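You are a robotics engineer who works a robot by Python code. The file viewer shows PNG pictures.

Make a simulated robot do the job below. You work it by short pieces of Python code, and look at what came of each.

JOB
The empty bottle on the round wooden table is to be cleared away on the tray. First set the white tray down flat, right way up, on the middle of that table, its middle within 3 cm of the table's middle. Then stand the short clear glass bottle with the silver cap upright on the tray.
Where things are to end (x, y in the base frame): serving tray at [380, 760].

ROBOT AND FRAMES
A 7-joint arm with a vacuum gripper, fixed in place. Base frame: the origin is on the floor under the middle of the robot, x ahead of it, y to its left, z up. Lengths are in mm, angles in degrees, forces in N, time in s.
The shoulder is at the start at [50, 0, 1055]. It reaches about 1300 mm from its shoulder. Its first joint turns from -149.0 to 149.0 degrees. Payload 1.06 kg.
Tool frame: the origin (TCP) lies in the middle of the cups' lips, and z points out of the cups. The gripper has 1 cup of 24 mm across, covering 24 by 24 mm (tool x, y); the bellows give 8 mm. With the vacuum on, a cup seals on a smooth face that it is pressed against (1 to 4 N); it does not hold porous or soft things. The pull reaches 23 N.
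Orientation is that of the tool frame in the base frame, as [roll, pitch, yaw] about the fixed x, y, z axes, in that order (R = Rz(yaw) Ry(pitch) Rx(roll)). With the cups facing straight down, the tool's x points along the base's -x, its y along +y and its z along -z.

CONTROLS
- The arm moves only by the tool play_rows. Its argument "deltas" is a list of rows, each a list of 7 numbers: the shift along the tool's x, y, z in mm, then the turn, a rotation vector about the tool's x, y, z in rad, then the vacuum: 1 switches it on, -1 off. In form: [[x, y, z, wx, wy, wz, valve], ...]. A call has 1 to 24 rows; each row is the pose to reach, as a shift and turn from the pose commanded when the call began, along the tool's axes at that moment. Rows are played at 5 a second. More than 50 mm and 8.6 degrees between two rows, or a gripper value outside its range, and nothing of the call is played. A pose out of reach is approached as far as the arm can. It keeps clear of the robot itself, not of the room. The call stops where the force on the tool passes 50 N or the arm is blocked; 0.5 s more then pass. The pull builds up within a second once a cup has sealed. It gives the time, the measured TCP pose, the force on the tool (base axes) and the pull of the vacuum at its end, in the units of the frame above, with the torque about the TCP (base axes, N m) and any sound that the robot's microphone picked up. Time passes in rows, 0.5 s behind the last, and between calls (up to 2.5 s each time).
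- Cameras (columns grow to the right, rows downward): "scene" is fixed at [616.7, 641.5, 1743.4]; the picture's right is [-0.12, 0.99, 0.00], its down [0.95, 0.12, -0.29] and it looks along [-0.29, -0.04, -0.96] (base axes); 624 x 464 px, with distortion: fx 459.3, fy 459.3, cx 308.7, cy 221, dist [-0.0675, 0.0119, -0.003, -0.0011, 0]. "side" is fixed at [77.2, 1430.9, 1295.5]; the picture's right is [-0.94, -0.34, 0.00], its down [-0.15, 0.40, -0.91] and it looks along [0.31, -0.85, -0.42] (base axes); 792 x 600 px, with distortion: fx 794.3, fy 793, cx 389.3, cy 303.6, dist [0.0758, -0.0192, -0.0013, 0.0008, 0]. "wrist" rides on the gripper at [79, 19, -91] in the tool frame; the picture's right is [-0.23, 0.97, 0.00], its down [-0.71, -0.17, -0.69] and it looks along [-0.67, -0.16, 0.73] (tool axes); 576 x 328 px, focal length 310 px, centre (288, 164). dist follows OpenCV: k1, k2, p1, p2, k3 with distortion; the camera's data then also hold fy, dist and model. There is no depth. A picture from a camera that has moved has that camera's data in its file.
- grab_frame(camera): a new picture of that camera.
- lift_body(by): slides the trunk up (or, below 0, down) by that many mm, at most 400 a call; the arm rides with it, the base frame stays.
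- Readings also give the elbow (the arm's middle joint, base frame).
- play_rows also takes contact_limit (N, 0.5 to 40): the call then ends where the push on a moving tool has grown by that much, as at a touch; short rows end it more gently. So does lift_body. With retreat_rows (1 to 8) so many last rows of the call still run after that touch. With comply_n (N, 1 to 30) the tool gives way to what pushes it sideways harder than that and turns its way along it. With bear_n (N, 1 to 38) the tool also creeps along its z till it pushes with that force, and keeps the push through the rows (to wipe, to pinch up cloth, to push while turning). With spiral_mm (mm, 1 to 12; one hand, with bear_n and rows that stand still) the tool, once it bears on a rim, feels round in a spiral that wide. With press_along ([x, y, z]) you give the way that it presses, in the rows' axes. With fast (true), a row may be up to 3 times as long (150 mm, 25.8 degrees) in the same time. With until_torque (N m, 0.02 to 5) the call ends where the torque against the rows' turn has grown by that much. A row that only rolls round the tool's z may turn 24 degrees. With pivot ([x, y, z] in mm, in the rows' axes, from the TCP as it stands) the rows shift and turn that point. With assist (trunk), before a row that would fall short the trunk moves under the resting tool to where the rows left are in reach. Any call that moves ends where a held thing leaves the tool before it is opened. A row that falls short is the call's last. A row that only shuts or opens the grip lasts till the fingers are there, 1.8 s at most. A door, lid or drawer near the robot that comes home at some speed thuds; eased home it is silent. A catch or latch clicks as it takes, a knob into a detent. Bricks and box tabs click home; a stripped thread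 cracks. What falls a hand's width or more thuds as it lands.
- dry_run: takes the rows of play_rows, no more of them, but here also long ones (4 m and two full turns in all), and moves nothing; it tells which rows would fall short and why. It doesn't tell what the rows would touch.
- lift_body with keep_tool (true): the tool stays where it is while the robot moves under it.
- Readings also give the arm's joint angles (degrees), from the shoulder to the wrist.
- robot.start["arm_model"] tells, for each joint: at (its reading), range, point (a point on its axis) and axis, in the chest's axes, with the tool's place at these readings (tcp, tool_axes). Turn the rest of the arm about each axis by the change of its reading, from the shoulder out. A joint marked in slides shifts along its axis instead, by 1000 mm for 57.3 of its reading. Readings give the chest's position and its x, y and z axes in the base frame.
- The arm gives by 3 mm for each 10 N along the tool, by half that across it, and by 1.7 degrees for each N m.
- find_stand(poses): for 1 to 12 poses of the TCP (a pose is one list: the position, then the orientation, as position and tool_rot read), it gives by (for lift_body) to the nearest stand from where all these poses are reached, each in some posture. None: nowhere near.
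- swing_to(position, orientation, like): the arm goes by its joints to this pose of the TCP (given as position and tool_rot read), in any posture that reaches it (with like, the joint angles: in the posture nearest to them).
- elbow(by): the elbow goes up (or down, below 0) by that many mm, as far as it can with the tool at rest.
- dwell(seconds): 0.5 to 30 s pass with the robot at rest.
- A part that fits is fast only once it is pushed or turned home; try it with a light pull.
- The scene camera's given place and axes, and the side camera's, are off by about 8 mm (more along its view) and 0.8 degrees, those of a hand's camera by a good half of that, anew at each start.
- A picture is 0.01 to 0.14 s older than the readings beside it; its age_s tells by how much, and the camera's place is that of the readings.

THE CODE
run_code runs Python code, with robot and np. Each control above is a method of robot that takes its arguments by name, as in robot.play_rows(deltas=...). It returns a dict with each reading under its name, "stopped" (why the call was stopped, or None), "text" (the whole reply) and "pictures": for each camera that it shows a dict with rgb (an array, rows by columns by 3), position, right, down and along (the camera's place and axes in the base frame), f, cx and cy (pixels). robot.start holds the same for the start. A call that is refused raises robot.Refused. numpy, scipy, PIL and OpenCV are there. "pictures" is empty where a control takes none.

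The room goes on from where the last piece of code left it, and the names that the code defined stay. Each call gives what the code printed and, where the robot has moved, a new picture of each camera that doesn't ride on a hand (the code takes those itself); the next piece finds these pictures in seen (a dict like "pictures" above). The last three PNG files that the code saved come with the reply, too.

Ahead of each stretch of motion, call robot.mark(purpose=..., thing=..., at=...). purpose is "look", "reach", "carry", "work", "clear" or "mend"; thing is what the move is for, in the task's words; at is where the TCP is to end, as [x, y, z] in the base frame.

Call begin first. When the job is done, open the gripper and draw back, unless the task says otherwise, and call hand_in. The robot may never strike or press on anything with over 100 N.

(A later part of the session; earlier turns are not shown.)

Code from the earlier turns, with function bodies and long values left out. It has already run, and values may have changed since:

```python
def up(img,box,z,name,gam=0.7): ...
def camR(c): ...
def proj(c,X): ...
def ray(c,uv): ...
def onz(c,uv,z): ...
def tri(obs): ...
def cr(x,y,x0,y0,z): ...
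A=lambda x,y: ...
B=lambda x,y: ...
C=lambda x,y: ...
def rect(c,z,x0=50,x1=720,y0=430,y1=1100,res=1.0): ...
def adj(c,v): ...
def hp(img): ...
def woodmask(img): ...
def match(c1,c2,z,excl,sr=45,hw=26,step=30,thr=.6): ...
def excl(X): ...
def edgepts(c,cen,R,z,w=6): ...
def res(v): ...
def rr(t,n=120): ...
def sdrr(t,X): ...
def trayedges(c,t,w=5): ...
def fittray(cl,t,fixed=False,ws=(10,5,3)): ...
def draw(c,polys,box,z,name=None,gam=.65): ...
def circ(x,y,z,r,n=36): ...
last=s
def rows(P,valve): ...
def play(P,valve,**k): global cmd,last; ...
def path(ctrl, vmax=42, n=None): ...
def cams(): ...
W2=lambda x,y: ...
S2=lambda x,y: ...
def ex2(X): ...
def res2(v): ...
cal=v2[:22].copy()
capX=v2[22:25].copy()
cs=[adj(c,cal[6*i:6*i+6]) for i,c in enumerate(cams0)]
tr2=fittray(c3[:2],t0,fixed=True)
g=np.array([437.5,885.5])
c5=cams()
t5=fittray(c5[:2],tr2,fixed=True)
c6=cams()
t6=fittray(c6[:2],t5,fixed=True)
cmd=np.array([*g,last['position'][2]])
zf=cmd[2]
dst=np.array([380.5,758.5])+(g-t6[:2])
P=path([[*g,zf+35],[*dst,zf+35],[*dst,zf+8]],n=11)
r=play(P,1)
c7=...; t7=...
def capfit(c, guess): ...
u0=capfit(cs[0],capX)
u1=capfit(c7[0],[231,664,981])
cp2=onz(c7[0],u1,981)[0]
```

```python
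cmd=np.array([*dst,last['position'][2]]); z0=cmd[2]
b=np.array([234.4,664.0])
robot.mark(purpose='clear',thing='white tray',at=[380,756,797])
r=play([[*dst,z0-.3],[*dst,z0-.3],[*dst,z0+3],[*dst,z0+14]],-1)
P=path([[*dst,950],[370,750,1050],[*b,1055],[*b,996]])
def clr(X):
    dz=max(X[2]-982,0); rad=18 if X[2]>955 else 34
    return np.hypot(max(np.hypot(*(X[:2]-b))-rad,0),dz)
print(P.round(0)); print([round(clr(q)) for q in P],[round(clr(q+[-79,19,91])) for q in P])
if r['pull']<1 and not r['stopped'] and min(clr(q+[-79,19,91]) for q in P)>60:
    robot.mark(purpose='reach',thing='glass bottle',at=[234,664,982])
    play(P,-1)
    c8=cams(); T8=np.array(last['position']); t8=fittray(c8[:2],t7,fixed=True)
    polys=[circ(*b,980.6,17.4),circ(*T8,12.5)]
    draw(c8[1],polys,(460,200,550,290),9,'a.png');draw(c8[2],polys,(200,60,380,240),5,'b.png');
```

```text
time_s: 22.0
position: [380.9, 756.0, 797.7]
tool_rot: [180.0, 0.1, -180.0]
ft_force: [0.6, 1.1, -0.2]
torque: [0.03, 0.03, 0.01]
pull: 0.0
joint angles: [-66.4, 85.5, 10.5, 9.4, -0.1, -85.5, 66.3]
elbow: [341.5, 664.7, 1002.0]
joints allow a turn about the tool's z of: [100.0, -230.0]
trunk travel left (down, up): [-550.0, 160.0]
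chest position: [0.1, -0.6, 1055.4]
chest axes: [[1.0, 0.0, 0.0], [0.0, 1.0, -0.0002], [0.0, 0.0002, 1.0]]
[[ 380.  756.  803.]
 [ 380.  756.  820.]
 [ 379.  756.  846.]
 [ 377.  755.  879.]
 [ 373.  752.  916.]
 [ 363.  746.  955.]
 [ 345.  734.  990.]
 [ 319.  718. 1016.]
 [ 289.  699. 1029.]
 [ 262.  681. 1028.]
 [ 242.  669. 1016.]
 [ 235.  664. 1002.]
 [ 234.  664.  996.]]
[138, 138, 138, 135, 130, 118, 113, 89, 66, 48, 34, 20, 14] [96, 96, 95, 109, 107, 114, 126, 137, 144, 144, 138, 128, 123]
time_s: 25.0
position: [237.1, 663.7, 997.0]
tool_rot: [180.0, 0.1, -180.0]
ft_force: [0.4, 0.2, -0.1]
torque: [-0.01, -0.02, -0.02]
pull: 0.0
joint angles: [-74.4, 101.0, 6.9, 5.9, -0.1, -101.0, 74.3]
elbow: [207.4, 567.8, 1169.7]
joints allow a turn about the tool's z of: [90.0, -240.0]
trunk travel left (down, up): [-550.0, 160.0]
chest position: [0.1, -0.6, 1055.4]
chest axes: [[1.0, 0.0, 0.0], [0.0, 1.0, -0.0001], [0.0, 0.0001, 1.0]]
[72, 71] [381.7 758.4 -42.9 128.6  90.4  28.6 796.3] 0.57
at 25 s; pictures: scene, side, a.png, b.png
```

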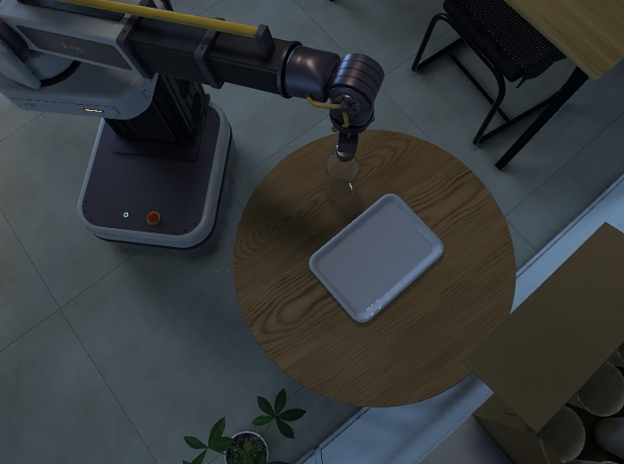

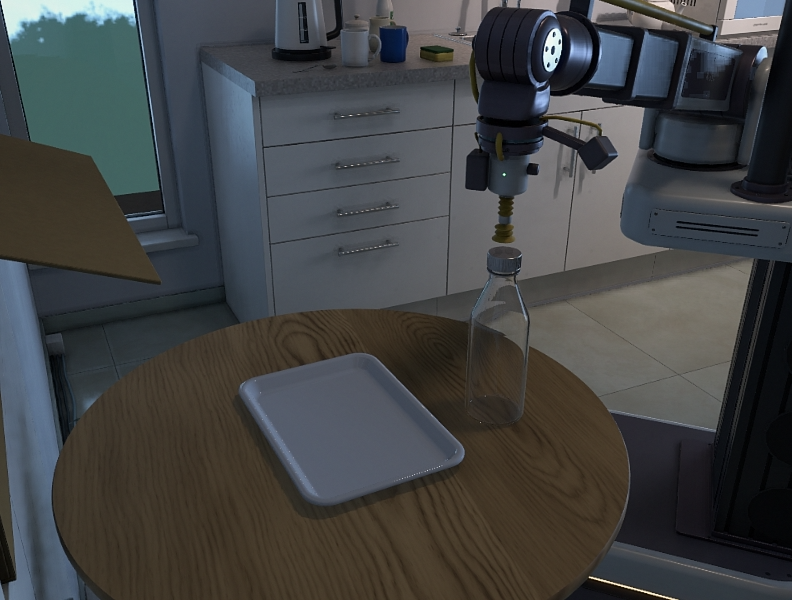

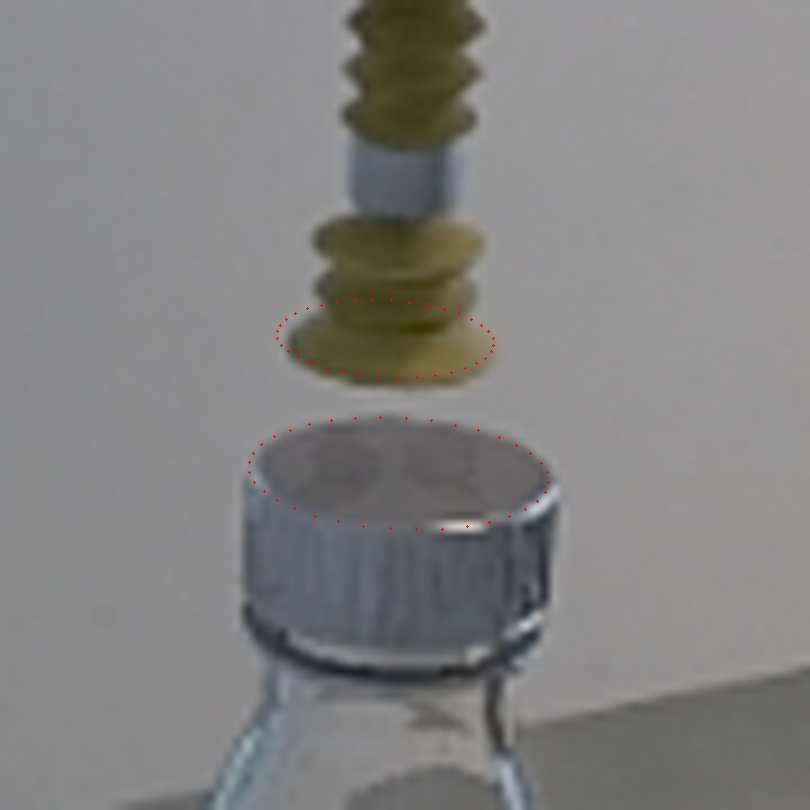

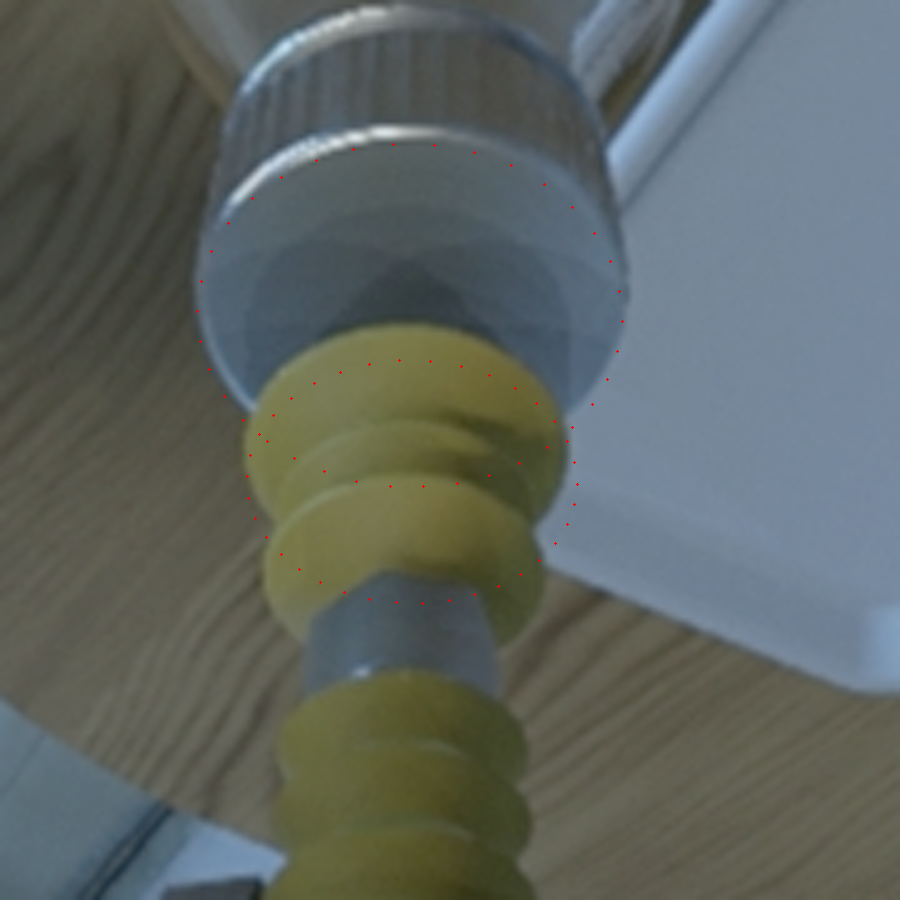

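```python
b=np.array([234.0,664.0])
robot.mark(purpose='reach',thing='glass bottle',at=[234,664,982])
play([[*b,z] for z in (991,986,983,980,977,974)],1,contact_limit=3)
c9=cams()
draw(c9[2],[],(200,60,380,240),4,'b.png');
```

```text
time_s: 26.4
position: [235.2, 663.9, 982.7]
tool_rot: [-179.9, 0.1, 180.0]
ft_force: [0.2, 0.3, -0.1]
torque: [-0.05, -0.04, 0.02]
pull: 22.6
joint angles: [-74.4, 100.0, 6.8, 5.8, -0.2, -100.0, 74.4]
elbow: [209.6, 570.0, 1157.2]
joints allow a turn about the tool's z of: [90.0, -240.0]
trunk travel left (down, up): [-550.0, 160.0]
chest position: [0.1, -0.5, 1055.4]
chest axes: [[1.0, 0.0, 0.0], [0.0, 1.0, -0.0003], [0.0, 0.0003, 1.0]]
stopped in row 5: the force on the tool changed by as much as was asked; the commanded pose now lies on the row's line, as far along as the tool got
at 26 s; pictures: scene, side, b.png
```

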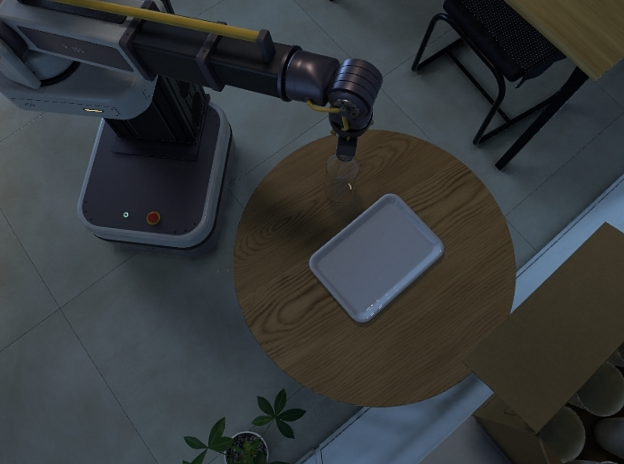

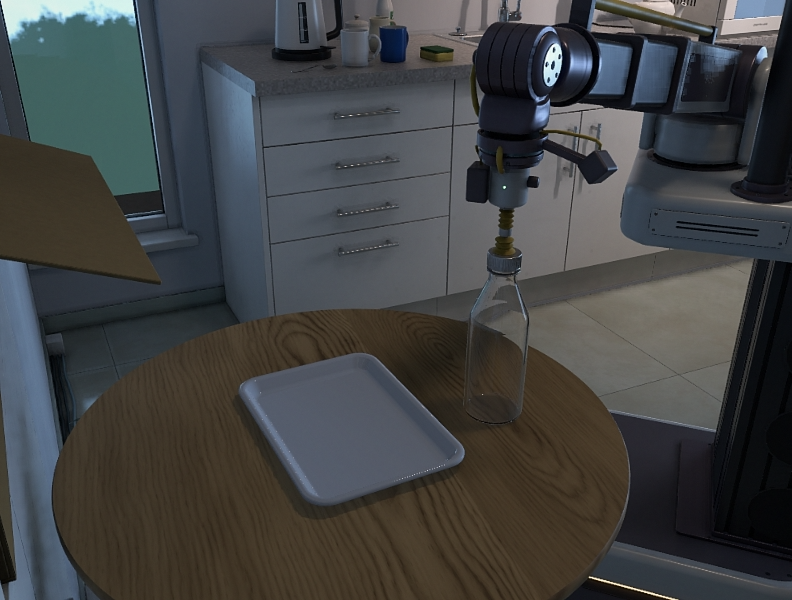

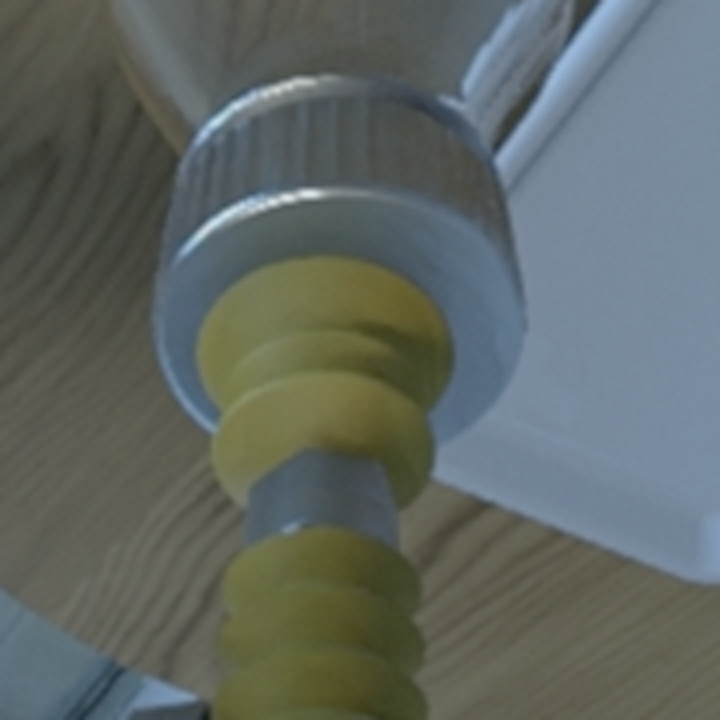

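```python
cmd=np.array([*b,last['position'][2]]); zg=cmd[2]
d2=np.array([380.5,757.5])
robot.mark(purpose='carry',thing='glass bottle',at=[381,758,985])
P=path([[*b,zg+45],[b[0]+20,b[1]+13,zg+60],[*d2,zg+55],[*d2,zg+12]],n=13)
print(np.c_[P,sdrr(t8,P)-33,P[:,2]-zg].round(0))
r=play(P,1)
if not r['stopped'] and r['pull']>15:
    ca=cams(); ta=fittray(ca[:2],t8,fixed=True)
    if np.linalg.norm(ta[:2]-t8[:2])<8:
        play([[*d2,zg+d] for d in (8,5,2.5,0,-2.5,-5)],1,contact_limit=3)
```

```text
[[ 234.  664.  986.   46.    4.]
 [ 235.  665.  996.   45.   14.]
 [ 240.  668. 1010.   39.   28.]
 [ 253.  676. 1022.   25.   39.]
 [ 271.  688. 1029.    4.   46.]
 [ 291.  700. 1031.  -19.   48.]
 [ 312.  714. 1031.  -43.   48.]
 [ 332.  727. 1028.  -66.   45.]
 [ 350.  738. 1023.  -88.   40.]
 [ 366.  748. 1016. -105.   33.]
 [ 376.  755. 1007. -117.   24.]
 [ 380.  757.  998. -122.   16.]
 [ 380.  758.  995. -122.   12.]]
time_s: 29.5
position: [381.9, 755.9, 995.8]
tool_rot: [-179.9, 0.1, 180.0]
ft_force: [-0.7, -1.1, -2.7]
torque: [-0.06, -0.04, 0.02]
pull: 23.2
joint angles: [-66.4, 99.2, 10.7, 9.7, -0.2, -99.2, 66.3]
elbow: [342.3, 665.9, 1170.6]
joints allow a turn about the tool's z of: [100.0, -230.0]
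trunk travel left (down, up): [-550.0, 160.0]
chest position: [0.2, -0.5, 1055.4]
chest axes: [[1.0, 0.0, -0.0001], [0.0, 1.0, -0.0003], [0.0001, 0.0003, 1.0]]
[57, 67] [381.3 759.  -43.1 128.6  90.4  28.6 796.3] 0.51
time_s: 31.1
position: [381.3, 757.5, 984.0]
tool_rot: [-179.9, 0.1, 180.0]
ft_force: [0.2, -1.0, -2.1]
torque: [-0.01, -0.05, 0.02]
pull: 22.6
joint angles: [-66.4, 98.5, 10.7, 9.7, -0.2, -98.5, 66.3]
elbow: [342.5, 667.7, 1163.4]
joints allow a turn about the tool's z of: [100.0, -230.0]
trunk travel left (down, up): [-550.0, 160.0]
chest position: [0.1, -0.6, 1055.4]
chest axes: [[1.0, 0.0, -0.0001], [0.0, 1.0, -0.0002], [0.0001, 0.0002, 1.0]]
stopped in row 5: the force on the tool changed by as much as was asked; the commanded pose now lies on the row's line, as far along as the tool got
at 31 s; pictures: scene, side
```

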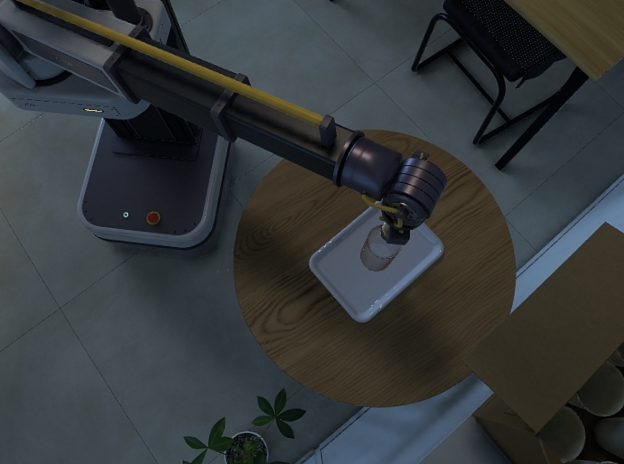

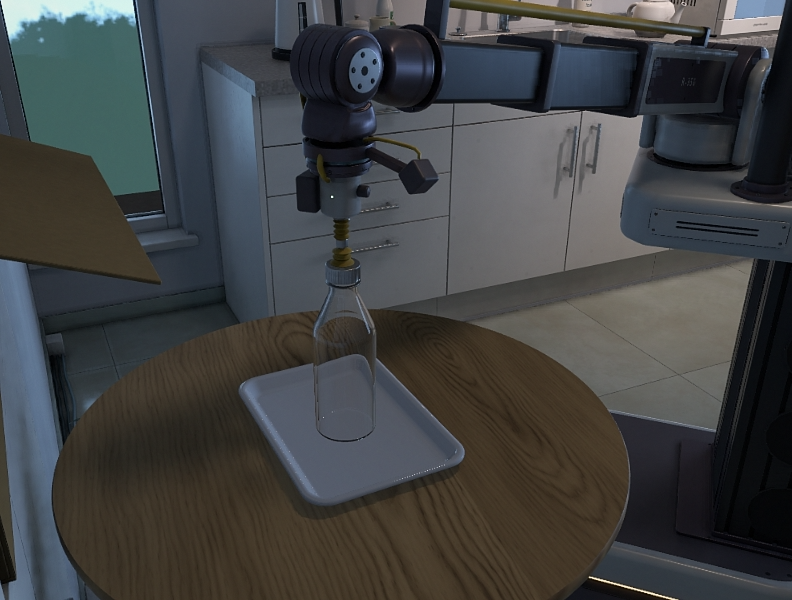

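```python
cmd=np.array([*d2,last['position'][2]]); z0=cmd[2]
robot.mark(purpose='clear',thing='glass bottle',at=[335,735,1085])
r=play([[*d2,z0-.8],[*d2,z0-.8],[*d2,z0+2],[*d2,z0+12]],-1)
if r['pull']<1 and not r['stopped']:
    play(path([[*d2,1050],[335,735,1085]],n=5),-1)
ce=cams(); te=fittray(ce[:2],t8,fixed=True)
ue=capfit(ce[0],[381,758,984]); 
polys=[rr(te)[0],circ(381,758,983.5,17.4),circ(381,758,783,33)]
draw(ce[1],polys,(220,230,480,520),3.5,'a.png');draw(ce[0],polys,(290,170,470,340),5,'b.png');draw(ce[2],[],(0,0,576,328),2,'c.png');
print('table middle',cal[19:21].round(1),'tray',te[:2].round(1))
```

```text
time_s: 32.5
position: [380.2, 756.6, 997.9]
tool_rot: [-179.9, 0.1, 180.0]
ft_force: [0.2, -0.5, 0.4]
torque: [0.01, 0.0, 0.01]
pull: 0.1
joint angles: [-66.4, 99.3, 10.7, 9.8, -0.2, -99.4, 66.4]
elbow: [340.6, 665.9, 1171.5]
joints allow a turn about the tool's z of: [100.0, -230.0]
trunk travel left (down, up): [-550.0, 160.0]
chest position: [0.1, -0.6, 1055.4]
chest axes: [[1.0, 0.0, 0.0], [0.0, 1.0, -0.0002], [0.0, 0.0002, 1.0]]
time_s: 34.0
position: [335.4, 735.8, 1087.1]
tool_rot: [-179.9, 0.1, 180.0]
ft_force: [0.1, 0.3, 0.6]
torque: [0.03, -0.01, 0.03]
pull: 0.1
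joint angles: [-68.8, 105.9, 10.2, 9.3, -0.2, -105.9, 68.8]
elbow: [299.8, 644.2, 1255.0]
joints allow a turn about the tool's z of: [100.0, -240.0]
trunk travel left (down, up): [-550.0, 160.0]
chest position: [0.2, -0.5, 1055.4]
chest axes: [[1.0, 0.0, -0.0001], [0.0, 1.0, -0.0003], [0.0001, 0.0003, 1.0]]
[68, 67] [381.4 758.8 -43.  128.6  90.4  28.6 796.3] 0.54
table middle [381.1 756.4] tray [381.4 758.8]
at 34 s; pictures: scene, side, a.png, b.png, c.png
```

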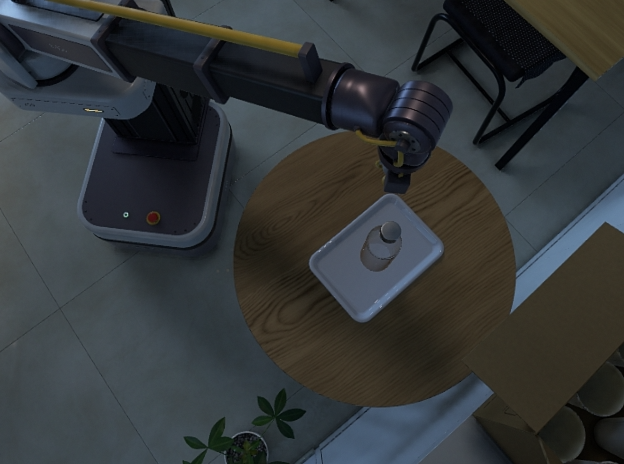

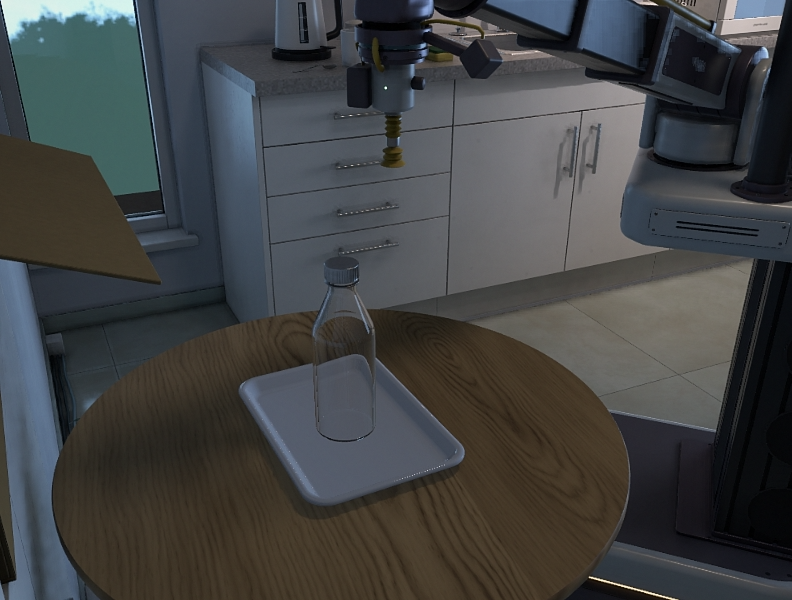

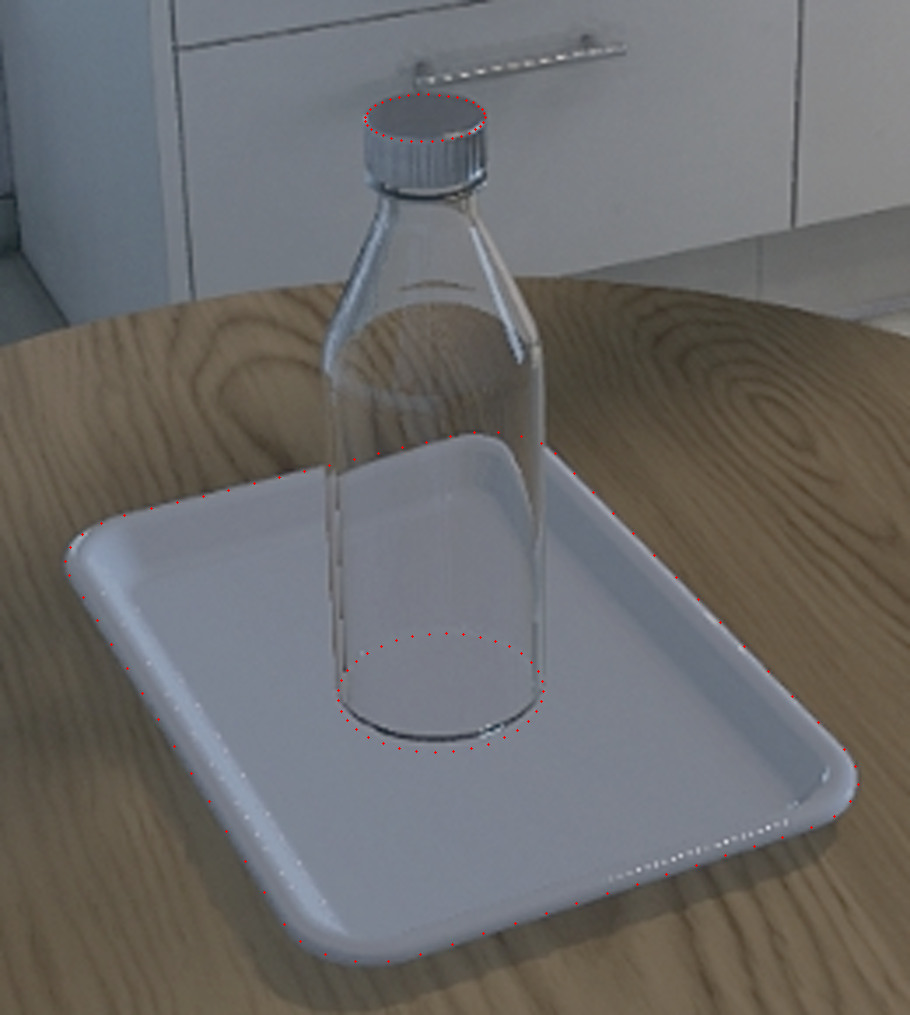

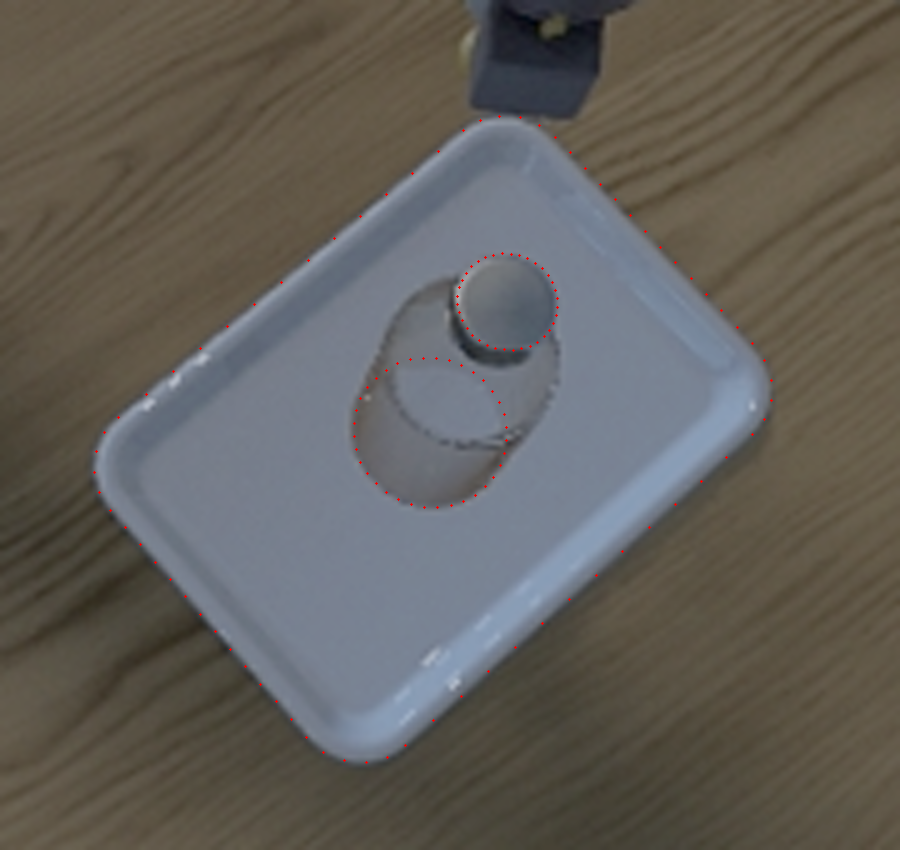

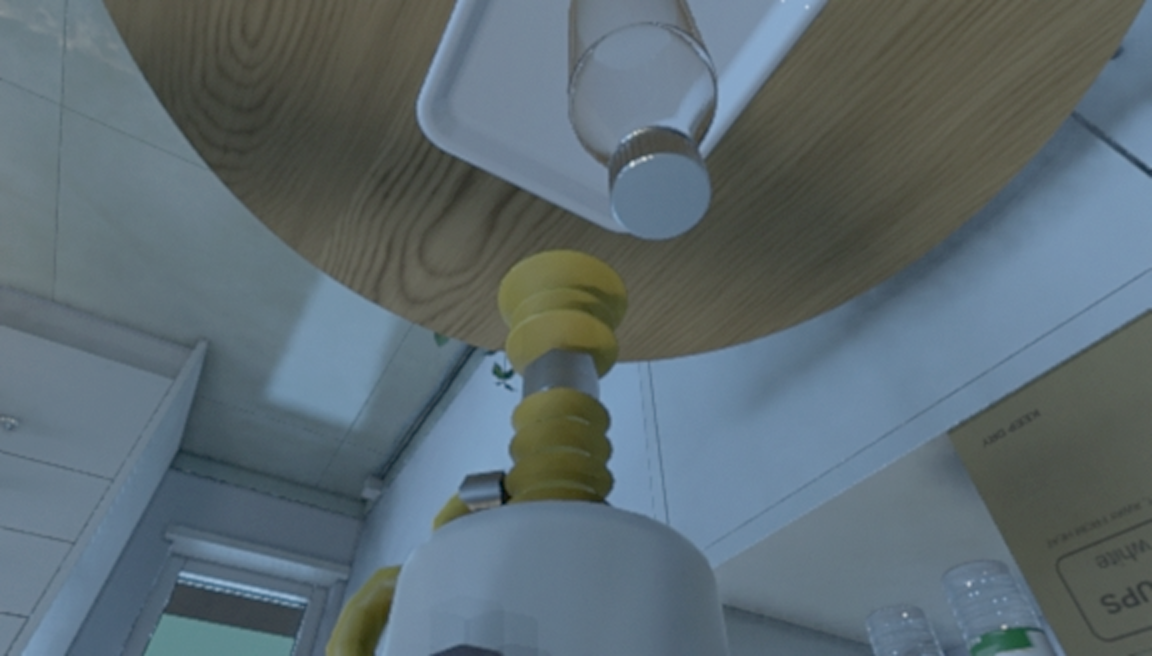

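Request:
hand_in()

```text
Handed in.
```

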